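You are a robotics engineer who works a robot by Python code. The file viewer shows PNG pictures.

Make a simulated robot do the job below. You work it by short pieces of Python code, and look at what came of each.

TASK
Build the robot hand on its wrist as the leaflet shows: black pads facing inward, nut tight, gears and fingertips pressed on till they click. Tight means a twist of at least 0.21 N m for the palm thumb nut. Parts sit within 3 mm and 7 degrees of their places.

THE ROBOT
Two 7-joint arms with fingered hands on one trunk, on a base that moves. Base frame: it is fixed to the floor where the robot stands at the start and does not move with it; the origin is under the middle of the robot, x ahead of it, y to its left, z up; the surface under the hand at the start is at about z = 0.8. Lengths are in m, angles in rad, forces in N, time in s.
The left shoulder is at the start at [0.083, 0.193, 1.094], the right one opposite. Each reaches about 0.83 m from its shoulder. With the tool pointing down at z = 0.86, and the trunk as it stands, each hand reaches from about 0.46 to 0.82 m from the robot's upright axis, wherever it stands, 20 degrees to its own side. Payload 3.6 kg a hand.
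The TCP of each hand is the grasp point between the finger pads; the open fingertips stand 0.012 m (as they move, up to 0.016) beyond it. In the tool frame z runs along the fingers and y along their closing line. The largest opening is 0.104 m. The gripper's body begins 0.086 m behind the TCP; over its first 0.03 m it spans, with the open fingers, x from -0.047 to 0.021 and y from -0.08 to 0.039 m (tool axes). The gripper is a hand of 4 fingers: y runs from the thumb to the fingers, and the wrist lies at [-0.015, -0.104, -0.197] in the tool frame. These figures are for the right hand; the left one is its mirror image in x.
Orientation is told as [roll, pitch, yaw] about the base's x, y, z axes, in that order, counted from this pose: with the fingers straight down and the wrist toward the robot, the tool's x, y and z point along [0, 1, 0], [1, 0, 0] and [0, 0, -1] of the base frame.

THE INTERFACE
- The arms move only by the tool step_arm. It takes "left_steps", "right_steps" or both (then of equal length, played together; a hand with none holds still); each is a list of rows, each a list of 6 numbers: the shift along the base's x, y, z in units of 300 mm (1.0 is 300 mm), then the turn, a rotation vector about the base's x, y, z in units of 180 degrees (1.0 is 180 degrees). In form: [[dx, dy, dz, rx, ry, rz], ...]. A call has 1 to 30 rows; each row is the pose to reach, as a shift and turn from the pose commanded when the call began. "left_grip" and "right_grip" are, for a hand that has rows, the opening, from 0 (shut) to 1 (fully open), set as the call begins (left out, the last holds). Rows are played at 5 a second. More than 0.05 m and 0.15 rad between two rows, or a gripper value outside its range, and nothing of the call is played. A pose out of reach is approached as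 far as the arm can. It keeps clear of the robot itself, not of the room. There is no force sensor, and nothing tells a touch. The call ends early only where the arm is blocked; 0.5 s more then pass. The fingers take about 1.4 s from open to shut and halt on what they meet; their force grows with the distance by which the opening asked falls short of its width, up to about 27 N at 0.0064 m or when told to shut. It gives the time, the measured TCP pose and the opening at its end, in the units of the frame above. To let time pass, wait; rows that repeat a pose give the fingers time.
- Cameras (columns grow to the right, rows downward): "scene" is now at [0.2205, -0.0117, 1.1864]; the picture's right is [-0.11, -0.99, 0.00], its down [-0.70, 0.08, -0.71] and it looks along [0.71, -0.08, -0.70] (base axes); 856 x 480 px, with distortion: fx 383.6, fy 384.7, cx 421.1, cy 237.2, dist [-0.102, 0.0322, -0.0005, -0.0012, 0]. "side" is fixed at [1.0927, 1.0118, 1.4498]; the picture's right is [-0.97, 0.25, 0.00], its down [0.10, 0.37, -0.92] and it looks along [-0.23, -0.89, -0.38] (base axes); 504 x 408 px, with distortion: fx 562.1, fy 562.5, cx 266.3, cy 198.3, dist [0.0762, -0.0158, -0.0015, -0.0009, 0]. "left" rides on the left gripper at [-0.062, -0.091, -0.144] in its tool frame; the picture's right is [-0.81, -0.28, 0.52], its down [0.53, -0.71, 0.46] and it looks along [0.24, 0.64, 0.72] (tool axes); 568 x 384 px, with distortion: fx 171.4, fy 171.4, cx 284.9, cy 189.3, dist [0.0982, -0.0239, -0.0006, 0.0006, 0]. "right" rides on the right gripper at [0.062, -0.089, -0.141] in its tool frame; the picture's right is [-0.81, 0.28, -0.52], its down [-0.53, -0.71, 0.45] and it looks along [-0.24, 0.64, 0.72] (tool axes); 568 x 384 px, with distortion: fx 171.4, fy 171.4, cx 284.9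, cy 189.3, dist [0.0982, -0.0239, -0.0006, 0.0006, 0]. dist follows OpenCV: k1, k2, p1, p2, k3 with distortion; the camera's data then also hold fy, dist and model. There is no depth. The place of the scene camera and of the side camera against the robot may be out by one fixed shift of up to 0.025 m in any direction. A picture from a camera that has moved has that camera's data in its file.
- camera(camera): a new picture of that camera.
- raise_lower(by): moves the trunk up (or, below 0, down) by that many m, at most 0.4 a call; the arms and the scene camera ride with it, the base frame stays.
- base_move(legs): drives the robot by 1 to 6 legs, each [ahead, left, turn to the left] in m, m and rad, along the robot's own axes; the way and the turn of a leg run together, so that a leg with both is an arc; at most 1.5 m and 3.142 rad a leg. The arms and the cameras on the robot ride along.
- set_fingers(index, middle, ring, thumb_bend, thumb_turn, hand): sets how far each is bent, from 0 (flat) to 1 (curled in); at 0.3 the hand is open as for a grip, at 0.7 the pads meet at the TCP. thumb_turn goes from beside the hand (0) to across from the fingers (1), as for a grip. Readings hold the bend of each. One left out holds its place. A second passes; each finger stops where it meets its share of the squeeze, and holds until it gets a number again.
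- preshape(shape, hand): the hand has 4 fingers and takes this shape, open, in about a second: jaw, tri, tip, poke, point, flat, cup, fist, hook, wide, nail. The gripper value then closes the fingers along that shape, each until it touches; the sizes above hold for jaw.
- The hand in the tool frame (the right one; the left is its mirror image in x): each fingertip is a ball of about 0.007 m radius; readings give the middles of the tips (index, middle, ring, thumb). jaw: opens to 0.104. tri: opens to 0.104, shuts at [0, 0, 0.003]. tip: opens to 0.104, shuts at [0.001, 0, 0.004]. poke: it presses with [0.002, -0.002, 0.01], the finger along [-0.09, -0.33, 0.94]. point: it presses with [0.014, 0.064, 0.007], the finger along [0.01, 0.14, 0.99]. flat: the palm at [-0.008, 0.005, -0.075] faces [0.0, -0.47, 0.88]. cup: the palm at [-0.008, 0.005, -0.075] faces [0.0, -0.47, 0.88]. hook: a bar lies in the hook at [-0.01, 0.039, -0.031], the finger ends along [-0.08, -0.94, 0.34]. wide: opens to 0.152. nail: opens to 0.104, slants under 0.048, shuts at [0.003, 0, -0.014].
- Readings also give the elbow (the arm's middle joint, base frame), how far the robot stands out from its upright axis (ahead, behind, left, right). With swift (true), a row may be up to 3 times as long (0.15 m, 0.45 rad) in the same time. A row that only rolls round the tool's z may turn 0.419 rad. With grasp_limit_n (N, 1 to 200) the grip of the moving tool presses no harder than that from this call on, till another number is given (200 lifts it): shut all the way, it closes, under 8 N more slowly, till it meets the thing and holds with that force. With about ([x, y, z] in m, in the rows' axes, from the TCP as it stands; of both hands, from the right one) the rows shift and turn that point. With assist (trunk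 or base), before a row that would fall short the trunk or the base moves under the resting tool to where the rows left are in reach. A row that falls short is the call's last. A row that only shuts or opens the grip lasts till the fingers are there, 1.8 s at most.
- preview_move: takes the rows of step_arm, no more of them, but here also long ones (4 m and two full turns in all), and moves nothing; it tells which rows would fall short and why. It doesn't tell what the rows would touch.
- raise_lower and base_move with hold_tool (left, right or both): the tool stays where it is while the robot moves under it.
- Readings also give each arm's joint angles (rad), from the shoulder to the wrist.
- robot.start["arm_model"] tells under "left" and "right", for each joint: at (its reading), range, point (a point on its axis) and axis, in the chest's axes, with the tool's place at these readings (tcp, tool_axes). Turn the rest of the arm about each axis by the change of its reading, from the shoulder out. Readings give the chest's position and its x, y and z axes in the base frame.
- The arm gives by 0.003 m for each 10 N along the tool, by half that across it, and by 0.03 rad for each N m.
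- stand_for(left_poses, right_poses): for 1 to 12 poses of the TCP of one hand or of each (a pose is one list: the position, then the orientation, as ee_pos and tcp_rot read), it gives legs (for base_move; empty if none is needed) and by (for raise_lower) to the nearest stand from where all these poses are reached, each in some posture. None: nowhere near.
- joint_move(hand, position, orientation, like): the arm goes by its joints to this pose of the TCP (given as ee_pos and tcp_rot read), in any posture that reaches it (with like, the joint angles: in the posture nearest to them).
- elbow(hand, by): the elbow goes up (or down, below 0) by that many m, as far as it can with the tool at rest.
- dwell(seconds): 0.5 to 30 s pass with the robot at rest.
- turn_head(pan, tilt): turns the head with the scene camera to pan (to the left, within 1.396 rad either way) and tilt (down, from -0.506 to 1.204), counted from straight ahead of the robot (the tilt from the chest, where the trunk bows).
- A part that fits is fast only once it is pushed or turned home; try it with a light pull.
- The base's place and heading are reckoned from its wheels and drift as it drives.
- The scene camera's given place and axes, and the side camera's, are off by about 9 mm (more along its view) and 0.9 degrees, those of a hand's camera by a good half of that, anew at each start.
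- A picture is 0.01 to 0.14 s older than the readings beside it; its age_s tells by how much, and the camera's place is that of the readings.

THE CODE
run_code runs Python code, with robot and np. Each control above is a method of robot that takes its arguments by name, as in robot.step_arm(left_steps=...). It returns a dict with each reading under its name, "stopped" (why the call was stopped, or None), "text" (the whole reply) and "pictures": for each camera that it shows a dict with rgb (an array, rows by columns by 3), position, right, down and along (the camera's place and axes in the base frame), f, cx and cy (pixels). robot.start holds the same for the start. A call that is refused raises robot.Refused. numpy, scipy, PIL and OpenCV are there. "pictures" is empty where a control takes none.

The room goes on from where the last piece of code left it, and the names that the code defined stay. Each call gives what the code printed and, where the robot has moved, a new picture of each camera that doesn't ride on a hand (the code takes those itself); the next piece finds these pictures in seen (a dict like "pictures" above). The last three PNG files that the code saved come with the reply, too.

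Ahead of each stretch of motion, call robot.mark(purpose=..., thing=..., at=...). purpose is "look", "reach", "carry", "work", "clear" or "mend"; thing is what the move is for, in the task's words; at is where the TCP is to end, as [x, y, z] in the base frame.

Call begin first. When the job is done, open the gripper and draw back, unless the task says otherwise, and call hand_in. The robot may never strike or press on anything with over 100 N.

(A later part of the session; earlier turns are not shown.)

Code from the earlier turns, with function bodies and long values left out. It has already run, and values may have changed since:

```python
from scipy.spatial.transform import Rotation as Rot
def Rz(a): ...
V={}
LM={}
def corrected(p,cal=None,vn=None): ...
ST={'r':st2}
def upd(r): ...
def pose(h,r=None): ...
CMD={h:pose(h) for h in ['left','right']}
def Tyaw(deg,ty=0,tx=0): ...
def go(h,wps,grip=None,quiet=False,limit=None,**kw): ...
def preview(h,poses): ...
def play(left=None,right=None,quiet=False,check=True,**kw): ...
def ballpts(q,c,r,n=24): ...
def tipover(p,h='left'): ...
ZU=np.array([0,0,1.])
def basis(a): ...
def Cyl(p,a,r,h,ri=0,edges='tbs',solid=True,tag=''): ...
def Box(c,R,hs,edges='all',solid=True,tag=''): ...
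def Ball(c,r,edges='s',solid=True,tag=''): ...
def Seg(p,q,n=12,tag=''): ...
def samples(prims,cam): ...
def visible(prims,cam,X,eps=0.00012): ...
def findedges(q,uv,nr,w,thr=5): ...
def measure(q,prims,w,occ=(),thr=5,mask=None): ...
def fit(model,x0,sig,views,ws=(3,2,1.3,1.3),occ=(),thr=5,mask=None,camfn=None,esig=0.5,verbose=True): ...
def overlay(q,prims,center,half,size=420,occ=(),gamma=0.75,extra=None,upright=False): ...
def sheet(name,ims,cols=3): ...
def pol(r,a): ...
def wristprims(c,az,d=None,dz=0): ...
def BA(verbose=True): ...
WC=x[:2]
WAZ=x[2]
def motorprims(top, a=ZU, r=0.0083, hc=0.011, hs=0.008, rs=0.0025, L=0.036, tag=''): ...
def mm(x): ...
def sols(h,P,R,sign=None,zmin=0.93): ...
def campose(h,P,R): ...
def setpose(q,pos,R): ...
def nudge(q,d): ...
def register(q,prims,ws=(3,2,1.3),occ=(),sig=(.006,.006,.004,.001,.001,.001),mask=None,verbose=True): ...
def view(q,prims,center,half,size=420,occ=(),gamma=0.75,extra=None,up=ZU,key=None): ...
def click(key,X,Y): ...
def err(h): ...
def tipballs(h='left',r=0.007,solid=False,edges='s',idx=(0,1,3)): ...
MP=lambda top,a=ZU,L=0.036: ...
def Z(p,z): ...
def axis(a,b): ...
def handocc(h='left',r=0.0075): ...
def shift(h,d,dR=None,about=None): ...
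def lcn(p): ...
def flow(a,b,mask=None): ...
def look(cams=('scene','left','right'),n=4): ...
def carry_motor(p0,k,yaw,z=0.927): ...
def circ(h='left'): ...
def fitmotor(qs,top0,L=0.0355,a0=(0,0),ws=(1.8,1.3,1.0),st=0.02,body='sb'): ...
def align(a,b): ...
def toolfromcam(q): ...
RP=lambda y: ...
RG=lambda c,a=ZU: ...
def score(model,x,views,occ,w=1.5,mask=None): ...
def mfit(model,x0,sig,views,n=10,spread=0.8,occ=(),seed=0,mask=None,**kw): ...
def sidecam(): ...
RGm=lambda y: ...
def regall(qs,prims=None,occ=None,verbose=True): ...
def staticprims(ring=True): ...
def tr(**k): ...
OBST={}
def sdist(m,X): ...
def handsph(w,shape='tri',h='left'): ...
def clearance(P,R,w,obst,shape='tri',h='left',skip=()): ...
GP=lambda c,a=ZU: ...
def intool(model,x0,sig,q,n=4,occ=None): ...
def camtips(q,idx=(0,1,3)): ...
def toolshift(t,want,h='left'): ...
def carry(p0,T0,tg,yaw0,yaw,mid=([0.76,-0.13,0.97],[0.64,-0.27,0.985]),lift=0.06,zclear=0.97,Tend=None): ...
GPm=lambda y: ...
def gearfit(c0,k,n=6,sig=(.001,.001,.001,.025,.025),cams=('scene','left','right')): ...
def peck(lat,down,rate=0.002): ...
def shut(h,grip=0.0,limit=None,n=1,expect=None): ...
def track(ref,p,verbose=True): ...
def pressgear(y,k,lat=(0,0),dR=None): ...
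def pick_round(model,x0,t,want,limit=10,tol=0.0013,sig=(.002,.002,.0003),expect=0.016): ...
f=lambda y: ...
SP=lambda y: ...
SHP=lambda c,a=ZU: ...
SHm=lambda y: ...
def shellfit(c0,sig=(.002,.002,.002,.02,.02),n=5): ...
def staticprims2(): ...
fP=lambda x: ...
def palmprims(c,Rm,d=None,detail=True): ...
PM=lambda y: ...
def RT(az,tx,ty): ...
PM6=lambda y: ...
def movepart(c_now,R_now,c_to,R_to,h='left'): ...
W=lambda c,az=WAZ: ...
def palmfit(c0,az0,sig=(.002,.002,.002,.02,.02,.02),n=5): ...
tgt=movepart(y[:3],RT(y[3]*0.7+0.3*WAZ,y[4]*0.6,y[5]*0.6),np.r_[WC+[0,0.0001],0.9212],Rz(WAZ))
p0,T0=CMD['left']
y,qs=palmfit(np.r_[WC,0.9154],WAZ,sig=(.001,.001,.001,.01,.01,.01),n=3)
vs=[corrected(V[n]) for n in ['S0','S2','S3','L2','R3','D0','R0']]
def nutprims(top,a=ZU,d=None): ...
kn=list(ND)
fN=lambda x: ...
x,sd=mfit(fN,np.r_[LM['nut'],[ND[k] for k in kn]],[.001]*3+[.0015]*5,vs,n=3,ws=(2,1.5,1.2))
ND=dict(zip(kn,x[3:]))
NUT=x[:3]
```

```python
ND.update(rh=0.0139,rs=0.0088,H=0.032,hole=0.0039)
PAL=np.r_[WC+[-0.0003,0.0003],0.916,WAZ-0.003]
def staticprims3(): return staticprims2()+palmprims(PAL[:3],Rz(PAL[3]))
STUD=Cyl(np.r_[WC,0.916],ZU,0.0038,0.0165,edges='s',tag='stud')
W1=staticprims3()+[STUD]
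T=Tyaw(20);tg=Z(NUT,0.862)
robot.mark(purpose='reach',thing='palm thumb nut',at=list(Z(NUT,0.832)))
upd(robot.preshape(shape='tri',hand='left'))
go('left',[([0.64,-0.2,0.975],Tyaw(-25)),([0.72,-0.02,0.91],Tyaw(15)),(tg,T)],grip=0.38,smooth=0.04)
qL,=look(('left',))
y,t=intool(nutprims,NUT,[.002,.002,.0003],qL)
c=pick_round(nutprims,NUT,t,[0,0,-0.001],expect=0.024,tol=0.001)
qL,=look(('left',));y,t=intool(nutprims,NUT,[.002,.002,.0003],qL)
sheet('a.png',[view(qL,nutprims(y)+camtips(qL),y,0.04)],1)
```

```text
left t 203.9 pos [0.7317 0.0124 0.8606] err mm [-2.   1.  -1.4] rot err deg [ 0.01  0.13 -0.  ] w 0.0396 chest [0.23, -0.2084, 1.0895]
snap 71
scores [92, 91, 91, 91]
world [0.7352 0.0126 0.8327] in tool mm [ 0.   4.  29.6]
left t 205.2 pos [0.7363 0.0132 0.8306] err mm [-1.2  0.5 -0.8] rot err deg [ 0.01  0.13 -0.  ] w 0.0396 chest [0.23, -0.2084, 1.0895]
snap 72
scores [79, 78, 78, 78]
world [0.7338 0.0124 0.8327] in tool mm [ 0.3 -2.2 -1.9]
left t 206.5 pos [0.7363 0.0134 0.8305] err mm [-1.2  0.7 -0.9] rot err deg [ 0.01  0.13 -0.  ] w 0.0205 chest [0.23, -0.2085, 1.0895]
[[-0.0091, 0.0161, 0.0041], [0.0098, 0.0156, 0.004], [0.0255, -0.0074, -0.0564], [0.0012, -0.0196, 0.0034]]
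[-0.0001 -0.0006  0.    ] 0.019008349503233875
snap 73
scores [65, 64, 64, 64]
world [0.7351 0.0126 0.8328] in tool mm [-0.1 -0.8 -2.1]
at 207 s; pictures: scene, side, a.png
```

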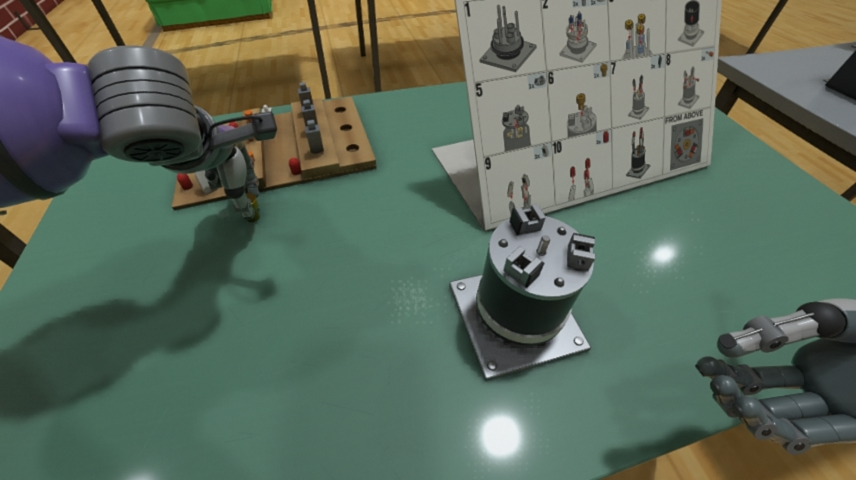

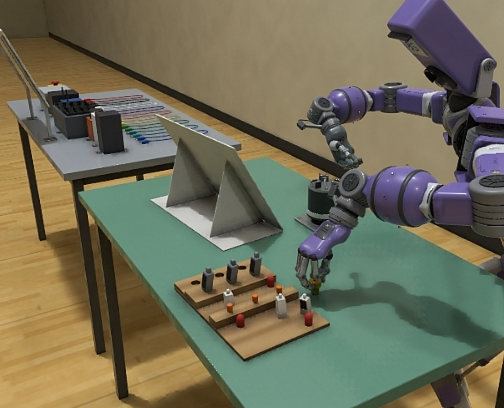

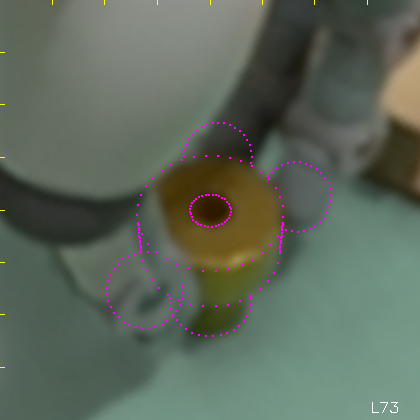

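```python
T=Tyaw(50);noff=np.array([0,-0.0007,-0.002]);tg=np.r_[WC,0.971]-T@noff
ps=carry(*CMD['left'],tg,20,50,mid=([0.69,-0.1,0.96],[0.62,-0.27,1.0]),lift=0.04,zclear=0.995)
sw=[(Z(tg,0.96),Tyaw(a_)) for a_ in range(50,-221,-30)]
print(preview('left',ps[::2]+[ps[-1]]+sw)['text'][:400])
robot.mark(purpose='carry',thing='palm thumb nut',at=list(Z(tg,0.96)))
play(left=ps);print(ST['r']['left_joint angles'],circ())
NM=lambda y:nutprims(y[:3],axis(y[3],y[4]))
def nutfit(c0,sig=(.0015,.0015,.0015,.03,.03),n=6,half=0.04):
    qs=regall(look(n=4),occ=handocc()+nutprims(c0))
    y,sd=mfit(NM,np.r_[c0,0,0],sig,qs,n=n,occ=handocc()+W1,ws=(2.5,1.8,1.2));bot=y[:3]-ND['H']*axis(*y[3:])
    print('top',y[:3],'top off mm',((y[:2]-WC)*1000).round(1),'bottom',round(bot[2],4),((bot[:2]-WC)*1000).round(1),'tilt',np.degrees(y[3:]).round(1))
    sheet('a.png',[view(q,NM(y)+[STUD],y[:3]+[0,0,-0.022],half,occ=handocc()+W1,gamma=0.6) for q in qs]);return y,bot,qs
P,Rr=pose('left');y,bot,qs=nutfit(P+Rr@noff)
```

```text
left hand would fall short: row 18, 19 (row 18: the arm would meet the robot's body; short by 0.001 m and 1.361 rad; another posture of the arm reaches the last pose; with assist the robot looks for a place from which the rows are in reach)
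left fingertips at the last pose, as now bent (base frame): [[0.588, -0.312, 0.956], [0.576, -0.326, 0.956], [0.584, -0.353, 1.017], [0.61, -0.342, 0.957]]
left t 210.2 pos [ 0.595  -0.3271  0.9696] err mm [-0.1  2.3  0.6] rot err deg [ 0.05 -0.12  0.19] w 0.0195 chest [0.2303, -0.2082, 1.0897]
[2.691, 0.169, -1.847, 1.799, 1.826, -1.913, 2.766] (array([ 0.0016, -0.0013,  0.    ]), 0.01879514303009214)
snap 74
S74 reg shift [0.09 0.04] ; L74 reg shift [ 0.23 -0.93] [-0.7 -0.7  1. ]; R74 reg shift [ 0.44 -0.33] ; 
scores [215, 215, 215, 215, 205, 133]
top [ 0.5949 -0.329   0.972 ] top off mm [0.2 0.9] bottom 0.94 [-0.8  1.1] tilt [ 1.7 -0.4]
at 210 s; pictures: scene, side, a.png
```

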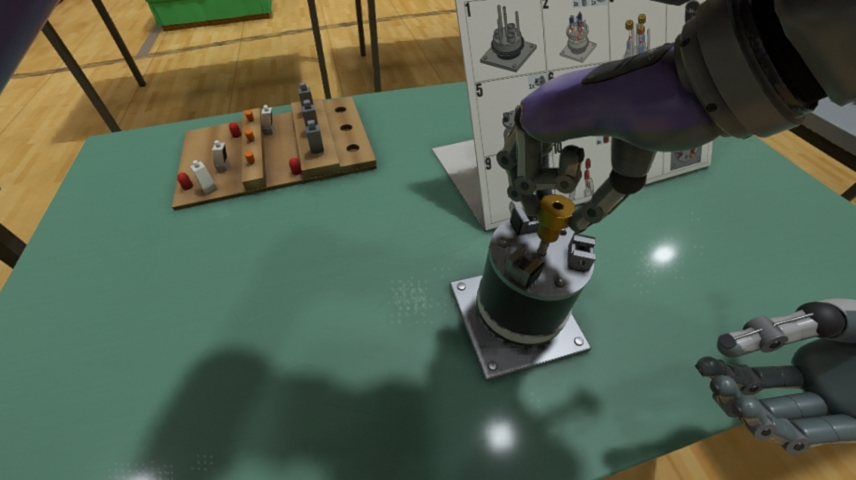

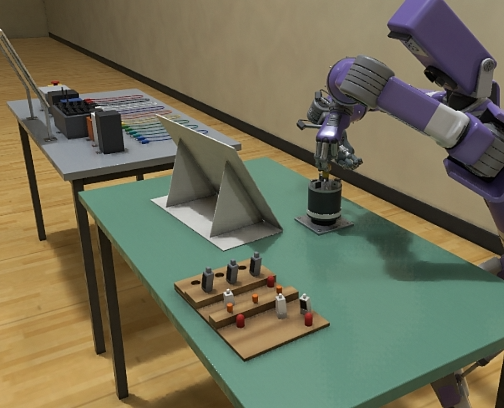

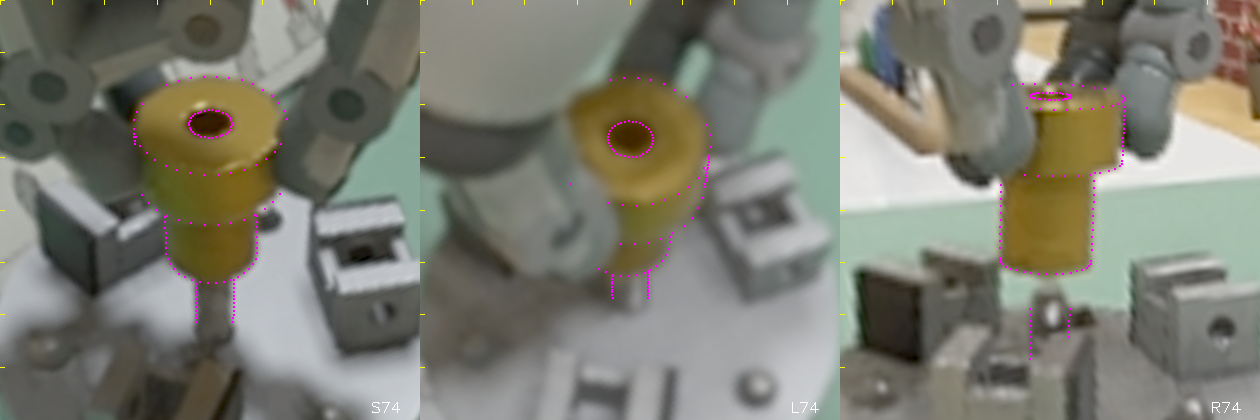

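```python
dR=align(axis(*y[3:]),ZU);dd=np.r_[WC,0.9345]-bot
go('left',[shift('left',dd,dR,bot)],nmin=2)
y,bot,qs=nutfit(np.r_[WC,0.9665],sig=(.001,.001,.001,.02,.02),n=4)
def spin(deg,dz=0,step=0.14,c=None):
    n=int(np.ceil(abs(np.radians(deg))/step));c=np.r_[WC,0.95] if c is None else c
    return [shift('left',[0,0,dz*i/n],Rz(np.radians(deg)*i/n),c) for i in range(1,n+1)]
print(preview('left',spin(-260,-0.005,0.155))['text'][:400])
```

```text
left t 211.0 pos [ 0.5948 -0.3308  0.9643] err mm [-0.3 -0.5  0.8] rot err deg [0.1  0.01 0.12] w 0.0202 chest [0.2299, -0.2084, 1.0898]
snap 75
S75 reg shift [-0.16 -0.3 ] ; L75 reg shift [0.41 0.18] [ 0.2 -0.5  2.3]; R75 reg shift [ 0.18 -0.26] ; 
scores [200, 200, 199, 182]
top [ 0.5943 -0.331   0.9669] top off mm [-0.4 -1.1] bottom 0.9349 [-0.4 -1.1] tilt [ 0.  -0.1]
left hand would fall short: row 21, 22, 23, 24, 25, 26, 27, 28, 29, 30 (row 21: the arm would meet the robot's body; short by 0.0 m and 2.443 rad; another posture of the arm reaches the last pose; with assist the robot looks for a place from which the rows are in reach)
left fingertips at the last pose, as now bent (base frame): [[0.586, -0.314, 0.955], [0.577, -0.33, 0.955], [0.585, -0.356, 1.023
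at 211 s; pictures: scene, side, a.png
```

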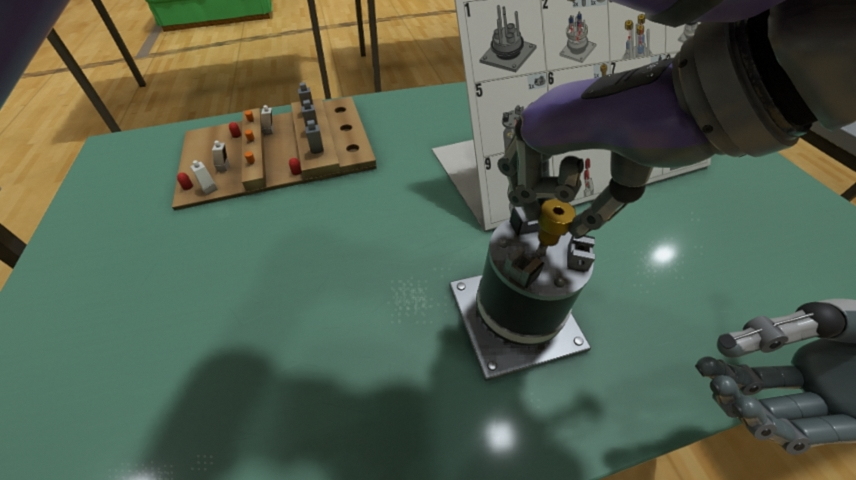

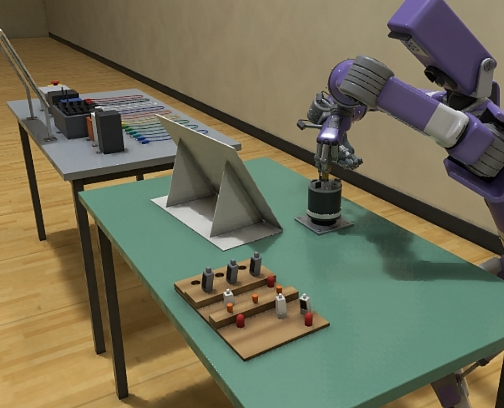

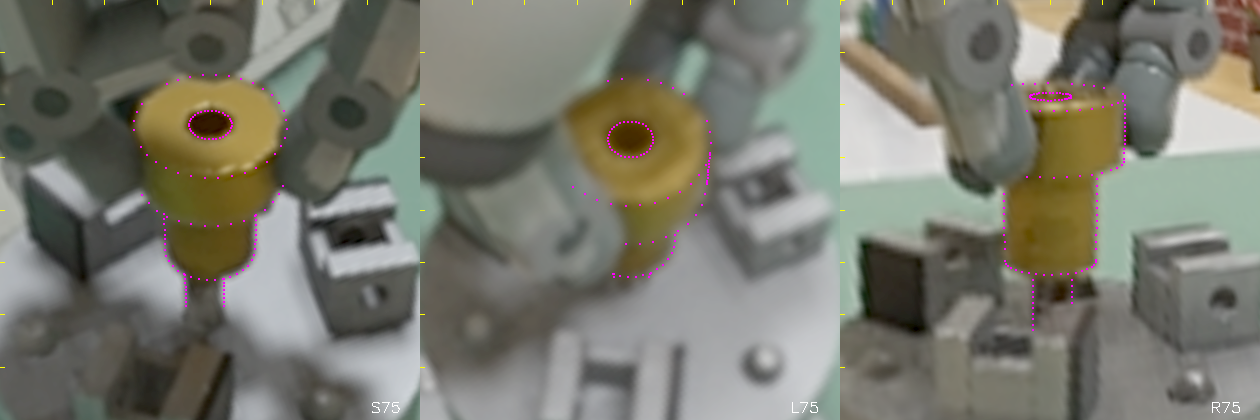

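```python
def rows(h,poses,start=None):
    p0,R0_=CMD[h] if start is None else start;out=[];prev=np.zeros(3)
    for p,R in poses:
        v=Rot.from_matrix(R@R0_.T).as_rotvec();n=np.linalg.norm(v)
        if n>1e-6:
            v2=v*(1-2*np.pi/n)
            if np.linalg.norm(v2-prev)<np.linalg.norm(v-prev): v=v2
        prev=v;out.append(list(map(float,np.r_[(p-p0)/0.3,v/np.pi])))
    return out
print(preview('left',spin(-260,-0.005,0.155))['text'][:300])
peck([0.0004,0.0007],0.005,0.0015)
y,bot,qs=nutfit(np.r_[WC,0.963],sig=(.001,.001,.0015,.02,.02),n=5);print(ST['r']['left_fingertips'])
```

```text
every row is in reach
left fingertips at the last pose, as now bent (base frame): [[0.586, -0.314, 0.955], [0.577, -0.33, 0.955], [0.585, -0.356, 1.023], [0.611, -0.338, 0.955]]
left t 212.3 pos [ 0.594 -0.329  0.959] err mm [-1.5  0.6  0.5] rot err deg [0.22 0.06 0.18] w 0.0191 chest [0.23, -0.2084, 1.0897]
snap 76
S76 reg shift [ 0.   -0.16] ; L76 reg shift [ 1.09 -1.26] [-1.5 -0.1  1.6]; R76 reg shift [ 0.22 -0.25] ; 
scores [199, 199, 198, 197, 111]
top [ 0.5946 -0.3299  0.9604] top off mm [-0.  0.] bottom 0.9284 [ 0.1 -0.4] tilt [-0.2  0.6]
[[-0.0088, 0.0144, 0.0041], [0.0085, 0.0155, 0.0037], [0.0261, -0.0037, -0.0658], [-0.0017, -0.0198, 0.0031]]
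at 212 s; pictures: scene, side, a.png
```

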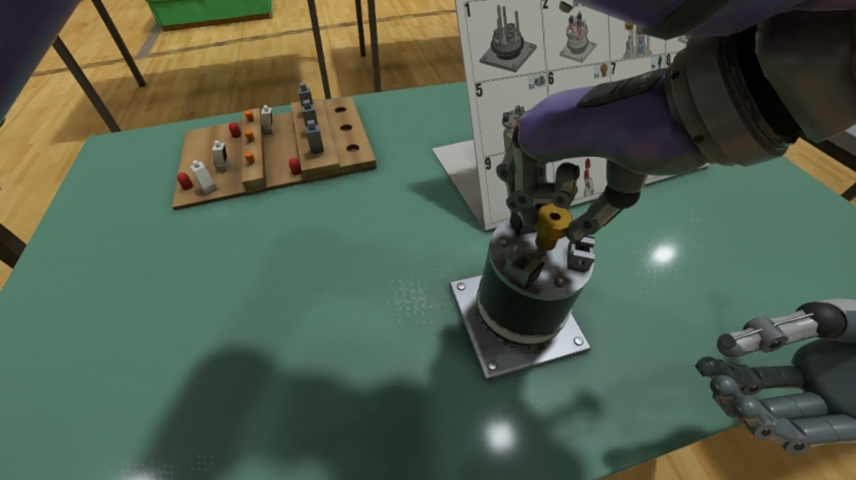

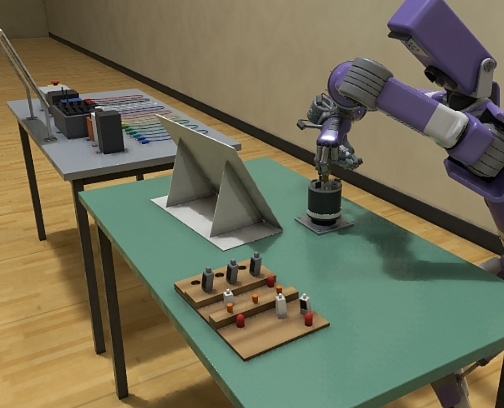

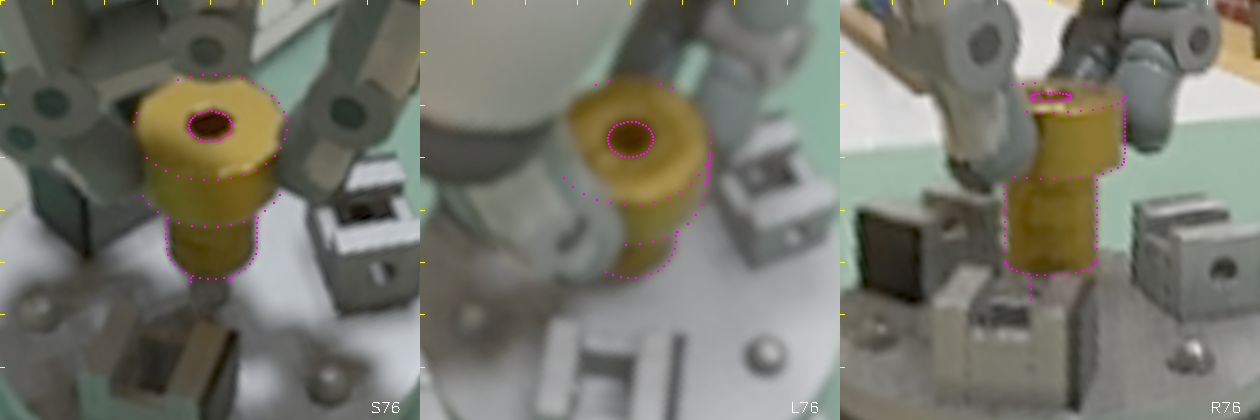

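```python
for i in range(3):
    z0=y[2];go('left',[shift('left',[0,0,-0.003])],v=0.0015,ease=False)
    y,bot,qs=nutfit(np.r_[WC,z0-0.0015],sig=(.0005,.0005,.0015,.01,.01),n=4)
    if z0-y[2]<0.002: break
```

```text
left t 213.3 pos [ 0.5948 -0.328   0.9556] err mm [-0.7  1.6  0.1] rot err deg [0.22 0.06 0.18] w 0.0191 chest [0.23, -0.2084, 1.0897]
snap 77
S77 reg shift [-0.   -0.25] ; L77 reg shift [-0.02 -0.83] [-0.3 -0.9  1. ]; R77 reg shift [ 0.27 -0.28] ; 
scores [198, 197, 197, 195]
top [ 0.5945 -0.33    0.9574] top off mm [-0.1 -0.1] bottom 0.9254 [-0.2 -0.3] tilt [0.1 0.3]
left t 214.2 pos [ 0.5944 -0.3295  0.9523] err mm [-1.1  0.1 -0.2] rot err deg [0.22 0.06 0.18] w 0.0191 chest [0.23, -0.2083, 1.0897]
snap 78
S78 reg shift [ 0.02 -0.3 ] ; L78 reg shift [-0.52 -0.38] [ 0.2 -1.7  1.8]; R78 reg shift [ 0.35 -0.34] ; 
scores [211, 210, 210, 209]
top [ 0.5947 -0.3299  0.9548] top off mm [-0. -0.] bottom 0.9228 [-0.1 -0. ] tilt [ 0.1 -0. ]
left t 215.0 pos [ 0.5951 -0.3278  0.9508] err mm [-0.4  1.8  1.3] rot err deg [ 0.31 -0.01  0.18] w 0.0193 chest [0.2298, -0.2081, 1.0898]
snap 79
S79 reg shift [ 0.04 -0.31] ; L79 reg shift [-0.64 -1.87] [-1.1 -2.3  1.4]; R79 reg shift [ 0.43 -0.3 ] ; 
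scores [204, 203, 202, 202]
top [ 0.5945 -0.3297  0.9535] top off mm [-0.1  0.2] bottom 0.9215 [-0.3  0.5] tilt [ 0.3 -0.5]
at 215 s; pictures: scene, side, a.png
```

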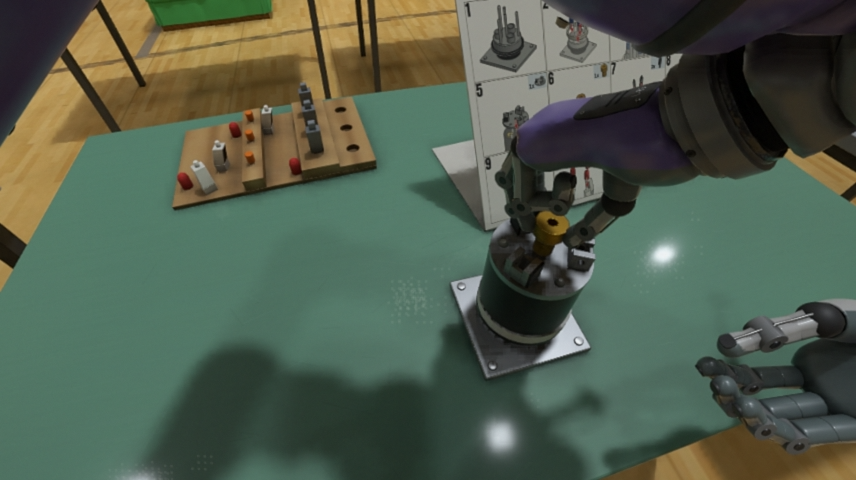

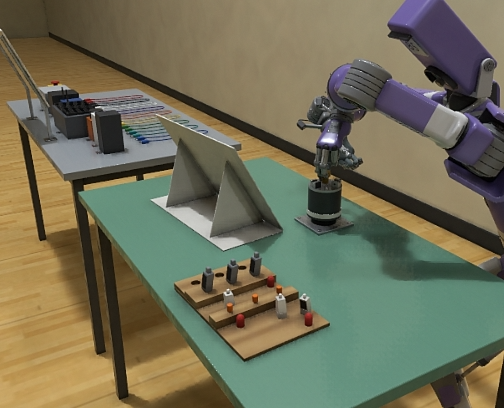

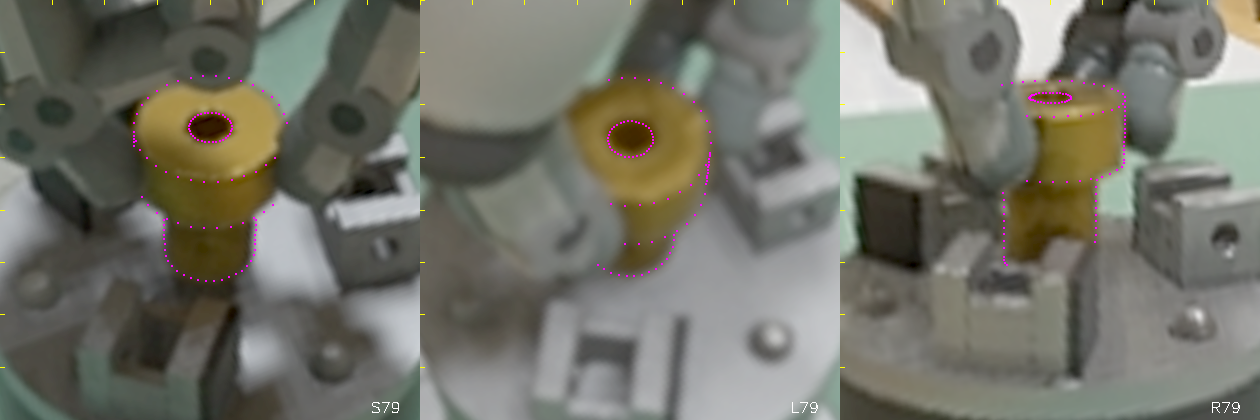

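```python
import inspect
r=ST['r']
print(r['text'])
for d in (-120,-200,-260,-300):
    print(d,preview('left',spin(d,-0.001))['text'][:300])
y,bot,qs=nutfit(np.r_[WC,0.9535])
```

```text
t: 215.0
left_ee_pos: [0.5951, -0.3278, 0.9508]
left_tcp_rot: [-0.024, -0.018, 0.876]
left_grip_width: 0.0193
left_shape: tri
left_bend: [0.64, 0.63, 1.0, 0.61, 1.0]
left_fingertips: [[-0.0088, 0.0144, 0.0041], [0.0094, 0.0157, 0.0037], [0.0261, -0.0037, -0.0658], [-0.0002, -0.0193, 0.0031]]
left_joint angles: [2.663, 0.155, -1.871, 1.826, 1.785, -1.887, 2.817]
left_elbow: [0.5847, -0.1297, 1.2215]
right_ee_pos: [0.4818, -0.4302, 0.9425]
right_tcp_rot: [-1.585, 1.193, -3.138]
right_grip_width: 0.0099
right_shape: jaw
right_bend: [0.66, 0.66, 0.66, 0.66, 1.0]
right_fingertips: [[0.0064, 0.0119, 0.0048], [-0.0109, 0.0117, 0.0041], [-0.026, 0.0137, -0.0005], [-0.0004, -0.0134, 0.0027]]
right_joint angles: [2.009, 1.052, -1.48, 1.81, -0.672, 1.511, -1.1]
right_elbow: [0.2278, -0.698, 1.0522]
left joints allow a turn about the tool's z of: [5.585, -0.524]
trunk travel left (down, up): [-0.308, 0.228]
robot x, y, heading: [0.1675, -0.1782, -0.412]
stands out: [0.563, 0.283, 0.275, 0.517]
chest position: [0.2298, -0.2081, 1.0898]
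chest axes: [[0.762, -0.3311, -0.5566], [0.3984, 0.9172, -0.0002], [0.5106, -0.2215, 0.8308]]
head pan, tilt: [0.449, 0.85]
-120 every row is in reach
left fingertips at the last pose, as now bent (base frame): [[0.59, -0.348, 0.945], [0.608, -0.343, 0.944], [0.618, -0.317, 1.013], [0.587, -0.313, 0.945]]
-200 every row is in reach
left fingertips at the last pose, as now bent (base frame): [[0.576, -0.33, 0.945], [0.584, -0.346, 0.944], [0.611, -0.352, 1.013], [0.609, -0.321, 0.945]]
-260 every row is in reach
left fingertips at the last pose, as now bent (base frame): [[0.585, -0.314, 0.945], [0.575, -0.329, 0.944], [0.584, -0.356, 1.013], [0.61, -0.339, 0.945]]
-300 every row is in reach
left fingertips at the last pose, as now bent (base frame): [[0.597, -0.312, 0.945], [0.58, -0.317, 0.944], [0.57, -0.343, 1.013], [0.601, -0.347, 0.945]]
snap 80
S80 reg shift [ 0.05 -0.31] ; L80 reg shift [-0.65 -1.87] [-1.1 -2.3  1.4]; R80 reg shift [ 0.44 -0.3 ] ; 
scores [203, 203, 202, 202, 202, 180]
top [ 0.5945 -0.3297  0.9535] top off mm [-0.2  0.2] bottom 0.9215 [-0.5  0.6] tilt [ 0.6 -0.8]
at 215 s; pictures: scene, side, a.png
```

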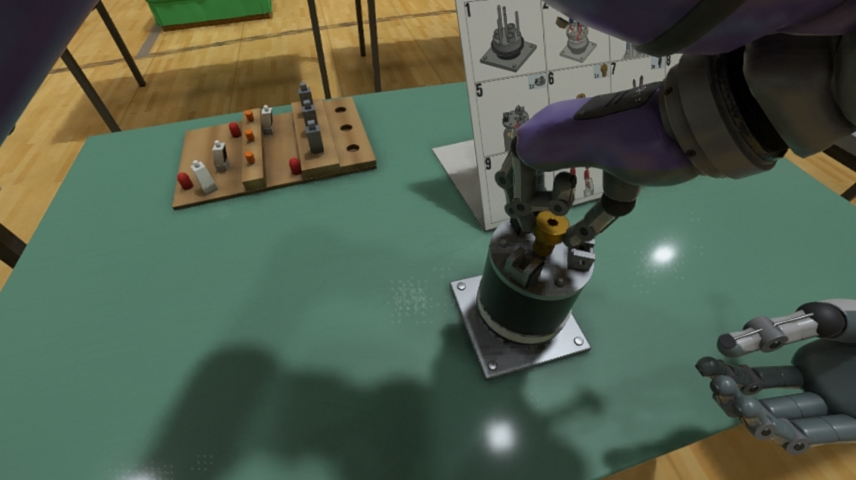

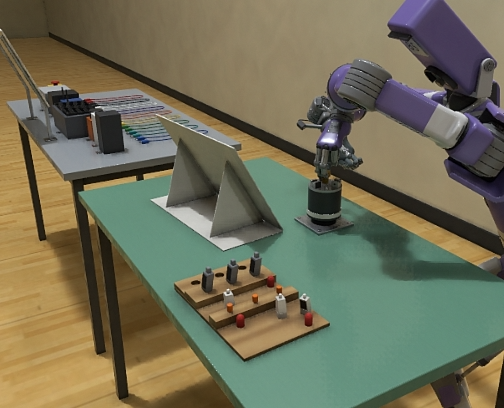

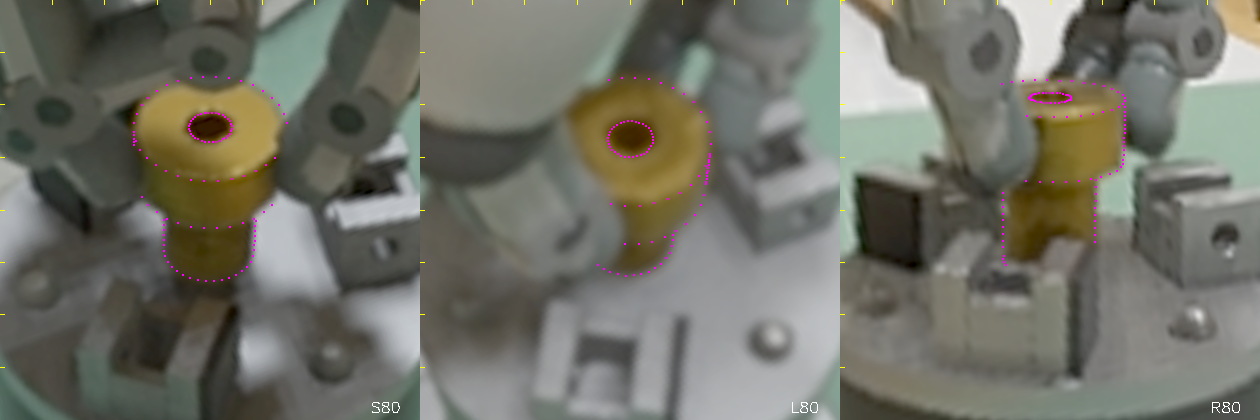

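```python
robot.mark(purpose='work',thing='palm thumb nut',at=[float(WC[0]),float(WC[1]),0.948])
r=play(left=spin(-200,-0.001))
print(r['left_joint angles'],r["left joints allow a turn about the tool's z of"])
y,bot,qs=nutfit(np.r_[WC,0.9525])
```

```text
left t 220.5 pos [ 0.5937 -0.3308  0.95  ] err mm [-0.1 -0.9  1.5] rot err deg [-0.4   0.32 -0.47] w 0.0196 chest [0.2293, -0.2085, 1.0903]
[2.243, 0.578, -1.484, 1.604, 2.267, -1.456, -1.168] [1.92, -4.189]
snap 81
S81 reg shift [-0.03 -0.08] ; L81 reg shift [ 1.15 -0.4 ] [ 0.8 -0.5  0.8]; R81 reg shift [ 0.52 -0.28] ; 
scores [208, 208, 207, 207, 207, 176]
top [ 0.5947 -0.3297  0.9527] top off mm [0.  0.2] bottom 0.9207 [0.  0.3] tilt [ 0.  -0.2]
at 220 s; pictures: scene, side, a.png
```

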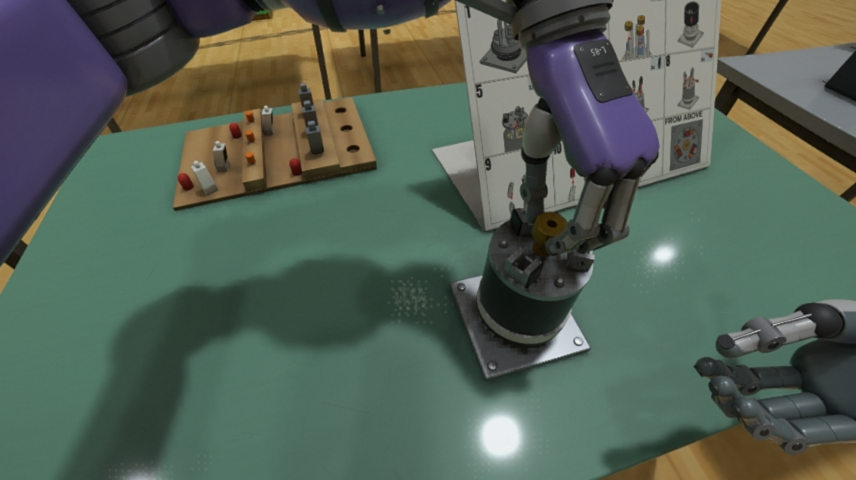

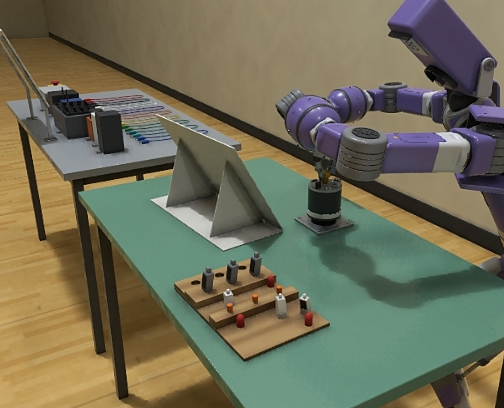

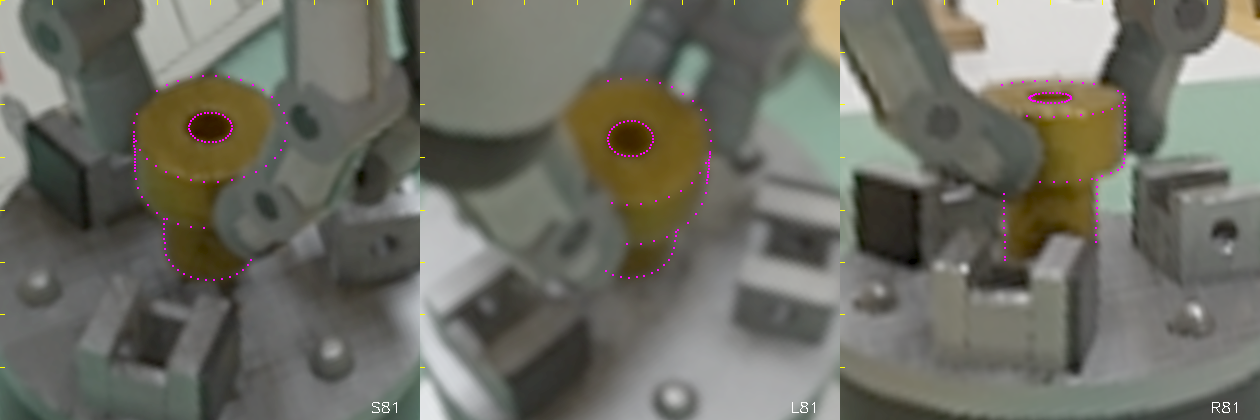

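```python
for d in (-90,-100):
    print(d,preview('left',spin(d,-0.0005))['text'][:200])
r=play(left=spin(-90,-0.0005))
print(r['left_joint angles'],r["left joints allow a turn about the tool's z of"],r['left_elbow'])
y,bot,qs=nutfit(np.r_[WC,0.952])
```

```text
-90 every row is in reach
left fingertips at the last pose, as now bent (base frame): [[0.594, -0.312, 0.944], [0.579, -0.321, 0.945], [0.572, -0.347, 1.013], [0.606, -0.345, 0.945]]
-100 every row is in reach
left fingertips at the last pose, as now bent (base frame): [[0.598, -0.312, 0.944], [0.581, -0.319, 0.945], [0.57, -0.343, 1.013], [0.603, -0.347, 0.945]]
left t 223.3 pos [ 0.5938 -0.3295  0.9491] err mm [-0.9 -0.4  1.1] rot err deg [-0.1   0.09 -0.32] w 0.0197 chest [0.2295, -0.2082, 1.0888]
[2.505, 0.131, -1.852, 1.356, 2.271, -2.012, -2.576] [0.524, -2.443] [0.5989, -0.1469, 1.1732]
snap 82
S82 reg shift [-0.61 -0.44] ; L82 reg shift [ 0.06 -1.33] [ 0.5 -1.1  1.1]; R82 reg shift [0.22 0.08] ; 
scores [148, 146, 145, 145, 144, 86]
top [ 0.595  -0.3295  0.9525] top off mm [0.3 0.4] bottom 0.9205 [0.4 0.2] tilt [-0.2  0.4]
at 223 s; pictures: scene, side, a.png
```

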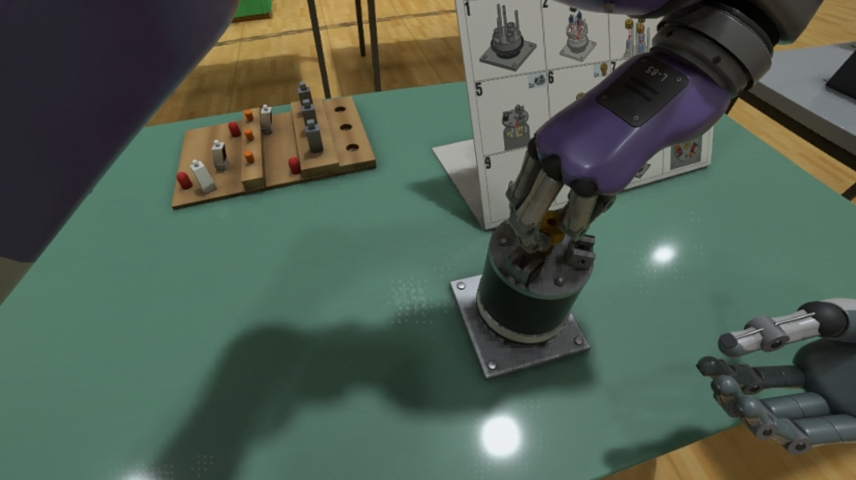

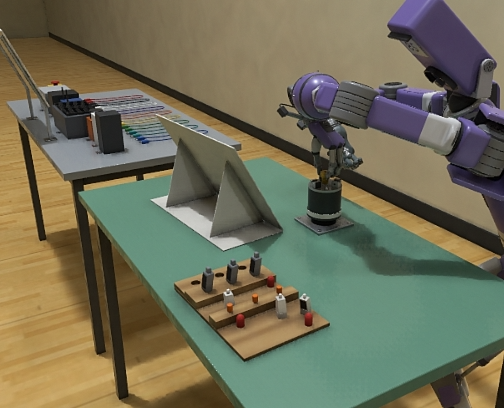

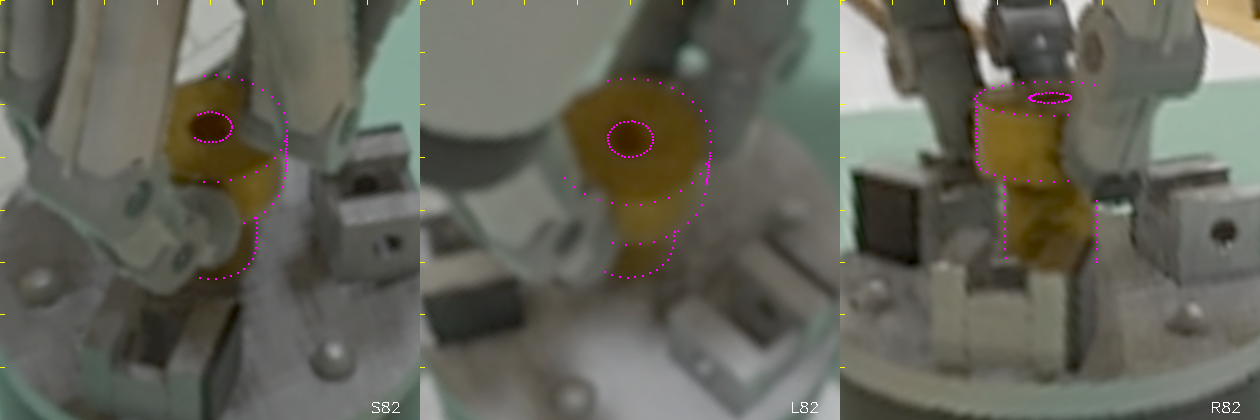

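```python
def nutpose(yaw,z,off=-0.0005):
    R=Tyaw(yaw);return (np.r_[WC,z]-R@np.array([0,off,0]),R)
def arc(y0,y1,z0,z1,step=0.14):
    n=int(np.ceil(abs(np.radians(y1-y0))/step))
    return [nutpose(y0+(y1-y0)*i/n,z0+(z1-z0)*i/n) for i in range(1,n+1)]
def yawof(R): return np.degrees(np.arctan2(R[1,1],R[0,1]))
print(yawof(CMD['left'][1]),yawof(Tyaw(50)),yawof(Tyaw(-240)))
def back(y0,y1,z1):
    robot.mark(purpose='reach',thing='palm thumb nut',at=[float(WC[0]),float(WC[1]),float(z1)])
    z0=CMD['left'][0][2]
    shut('left',0.36)
    return play(left=arc(y0,y1,z0+0.001,z1))
def stroke(y0,y1,z0,z1,limit=10):
    robot.mark(purpose='work',thing='palm thumb nut',at=[float(WC[0]),float(WC[1]),float(z1)])
    shut('left',0.0,limit,expect=0.024)
    return play(left=arc(y0,y1,z0,z1))
r=back(-240,50,0.9495);print(r['left_joint angles'])
```

```text
120.01076482937181 50.00000000000001 120.00000000000001
left t 224.7 pos [ 0.5932 -0.3296  0.9488] err mm [-1.5 -0.5  0.8] rot err deg [ 0.03 -0.03 -0.03] w 0.0389 chest [0.2298, -0.2082, 1.0888]
[[-0.0092, 0.0259, 0.0034], [0.0091, 0.0261, 0.0038], [0.0251, -0.0063, -0.0568], [0.0004, -0.0255, 0.0028]]
left t 232.9 pos [ 0.594  -0.3315  0.9488] err mm [-1.  -2.  -0.7] rot err deg [-0.05  0.12 -0.04] w 0.0389 chest [0.2292, -0.21, 1.0896]
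[2.672, 0.154, -1.887, 1.81, 1.808, -1.862, 2.786]
at 233 s; pictures: scene, side
```

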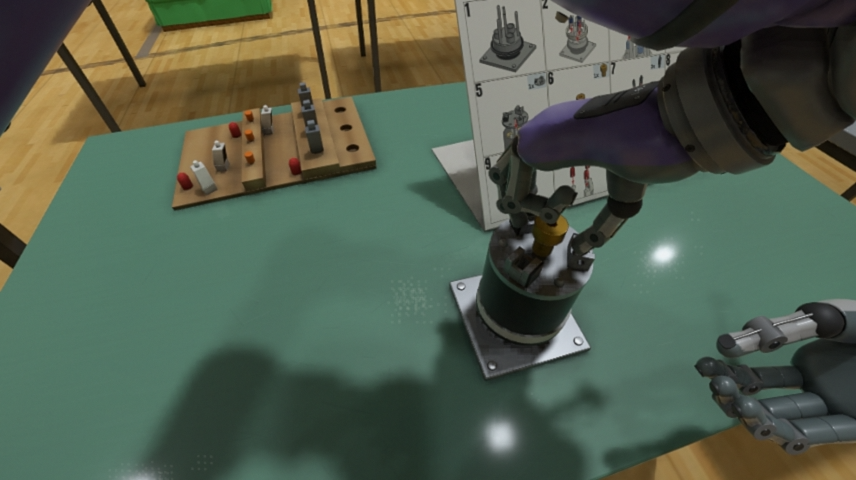

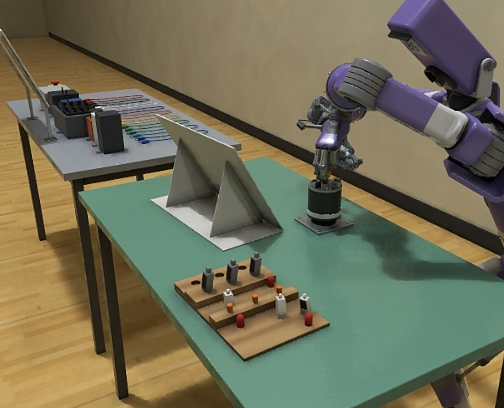

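```python
y,bot,qs=nutfit(np.r_[WC,0.9525])
p,R=toolfromcam(qs[1]);print(p,R.T@(y[:3]-p))
```

```text
snap 83
S83 reg shift [ 0.06 -0.61] ; L83 reg shift [ 0.28 -0.98] [-1.  -0.9  1.5]; R83 reg shift [-0.03 -0.12] ; 
scores [231, 231, 231, 231, 231, 132]
top [ 0.5948 -0.3294  0.9526] top off mm [0.1 0.5] bottom 0.9206 [0.1 0.4] tilt [0.1 0.2]
[ 0.5937 -0.3321  0.9508] [ 0.0009  0.0028 -0.0019]
at 233 s; pictures: a.png
```

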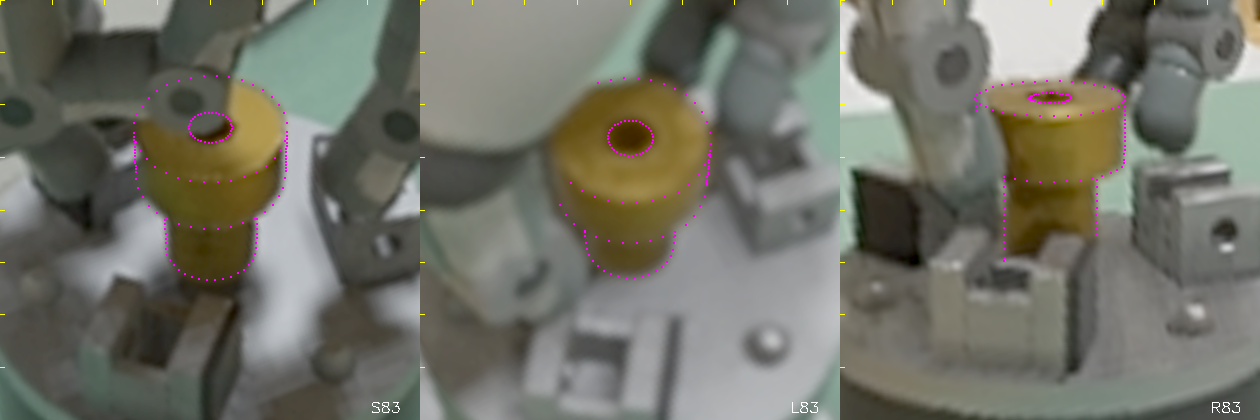

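```python
r=stroke(50,-240,0.9495,0.9483);print(r['left_joint angles'],r['left_fingertips'])
y,bot,qs=nutfit(np.r_[WC,0.9513])
```

```text
left t 234.6 pos [ 0.5954 -0.3308  0.9489] err mm [ 0.4 -1.3 -0.6] rot err deg [-0.04  0.04 -0.21] w 0.023 chest [0.2294, -0.2098, 1.0897]
[[-0.0082, 0.0166, 0.0038], [0.0088, 0.0187, 0.0033], [0.0253, -0.0066, -0.0594], [0.0006, -0.0186, 0.0032]]
left t 243.0 pos [ 0.5938 -0.3306  0.9482] err mm [-0.6 -1.1 -0.1] rot err deg [-0.06  0.23 -0.25] w 0.0212 chest [0.2305, -0.2087, 1.0856]
[2.492, 0.147, -1.822, 1.36, 2.265, -2.012, -2.58] [[-0.0091, 0.0178, 0.0044], [0.0085, 0.0161, 0.0031], [0.0253, -0.0055, -0.0658], [0.0009, -0.0178, 0.0028]]
snap 84
S84 reg shift [ 0.05 -0.97] ; L84 reg shift [ 0.51 -1.03] [ 0.1 -1.1  1.1]; R84 reg shift [0.29 0.13] ; 
scores [140, 139, 138, 138, 138, 85]
top [ 0.595  -0.329   0.9513] top off mm [0.3 0.9] bottom 0.9194 [0.7 1.8] tilt [-0.8 -1.7]
at 243 s; pictures: scene, side, a.png
```

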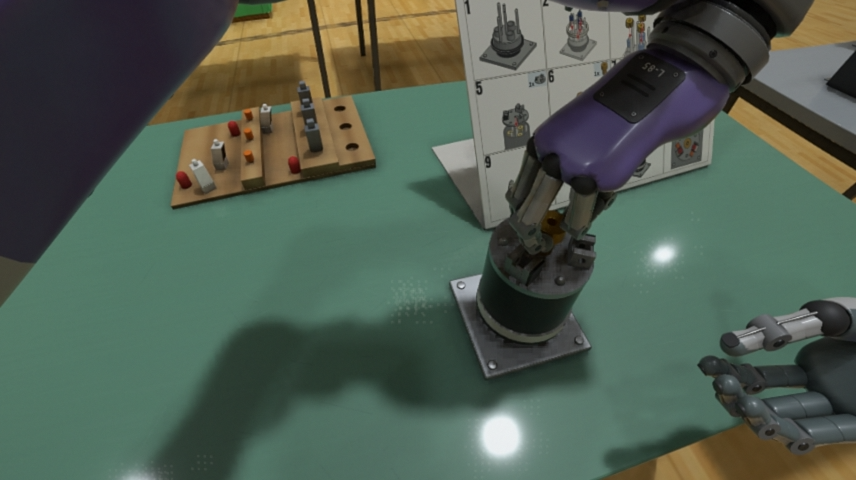

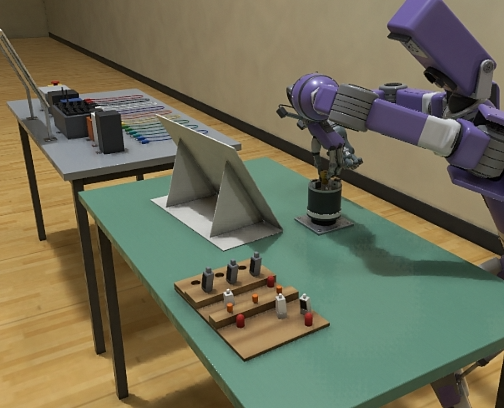

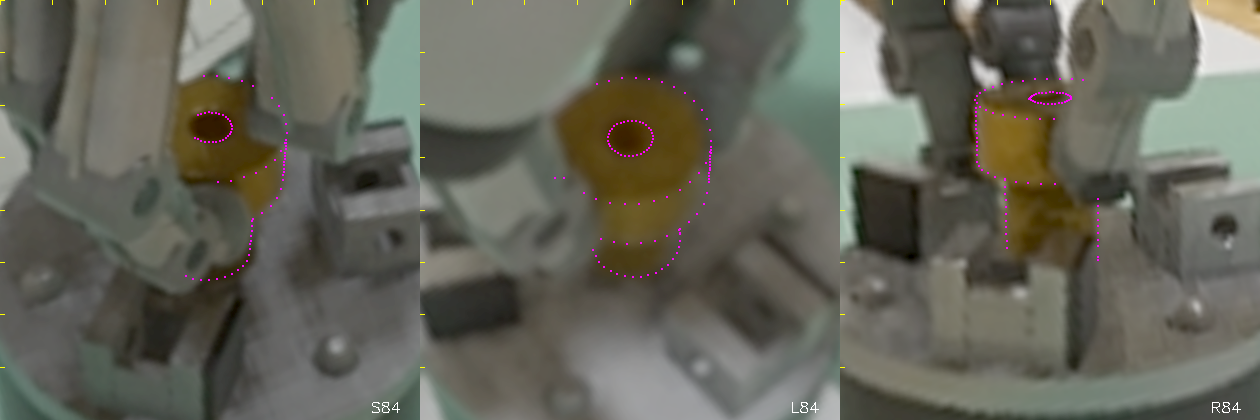

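```python
r=back(-240,50,0.9490)
r=stroke(50,-240,0.9490,0.9479);print(r['left_joint angles'],r['left_fingertips'])
y,bot,qs=nutfit(np.r_[WC,0.9501])
```

```text
left t 244.3 pos [ 0.5941 -0.3304  0.9481] err mm [-0.3 -0.9 -0.2] rot err deg [-0.01  0.13 -0.08] w 0.037 chest [0.2305, -0.2086, 1.0857]
[[-0.0091, 0.0247, 0.0041], [0.0089, 0.0257, 0.004], [0.0249, -0.0068, -0.0573], [0.0, -0.0265, 0.003]]
left t 252.7 pos [ 0.5937 -0.3299  0.9485] err mm [-1.3 -0.4 -0.5] rot err deg [ 0.01 -0.16 -0.04] w 0.0375 chest [0.2299, -0.2091, 1.0902]
left t 254.4 pos [ 0.5945 -0.329   0.9493] err mm [-0.5  0.5  0.3] rot err deg [-0.06 -0.25 -0.21] w 0.0187 chest [0.2302, -0.2089, 1.0903]
[[-0.0086, 0.0144, 0.0053], [0.0092, 0.016, 0.004], [0.0249, -0.0065, -0.0615], [0.0004, -0.0191, 0.0031]]
left t 262.6 pos [ 0.5951 -0.3277  0.9469] err mm [ 0.7  1.8 -1. ] rot err deg [-0.03  0.51 -0.02] w 0.0203 chest [0.229, -0.209, 1.0897]
[2.477, 0.154, -1.819, 1.36, 2.255, -2.014, -2.581] [[-0.0091, 0.0147, 0.0044], [0.0099, 0.0168, 0.0023], [0.0253, -0.0038, -0.0663], [0.001, -0.019, 0.0021]]
snap 85
S85 reg shift [ 0.25 -0.54] ; L85 reg shift [ 0.93 -1.17] [-0.5 -1.5  1.3]; R85 reg shift [ 0.47 -0.14] ; 
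scores [147, 147, 147, 147, 147, 67]
top [ 0.5949 -0.3291  0.9505] top off mm [0.2 0.8] bottom 0.9185 [-0.5  0.6] tilt [1.3 0.4]
at 263 s; pictures: scene, side, a.png
```

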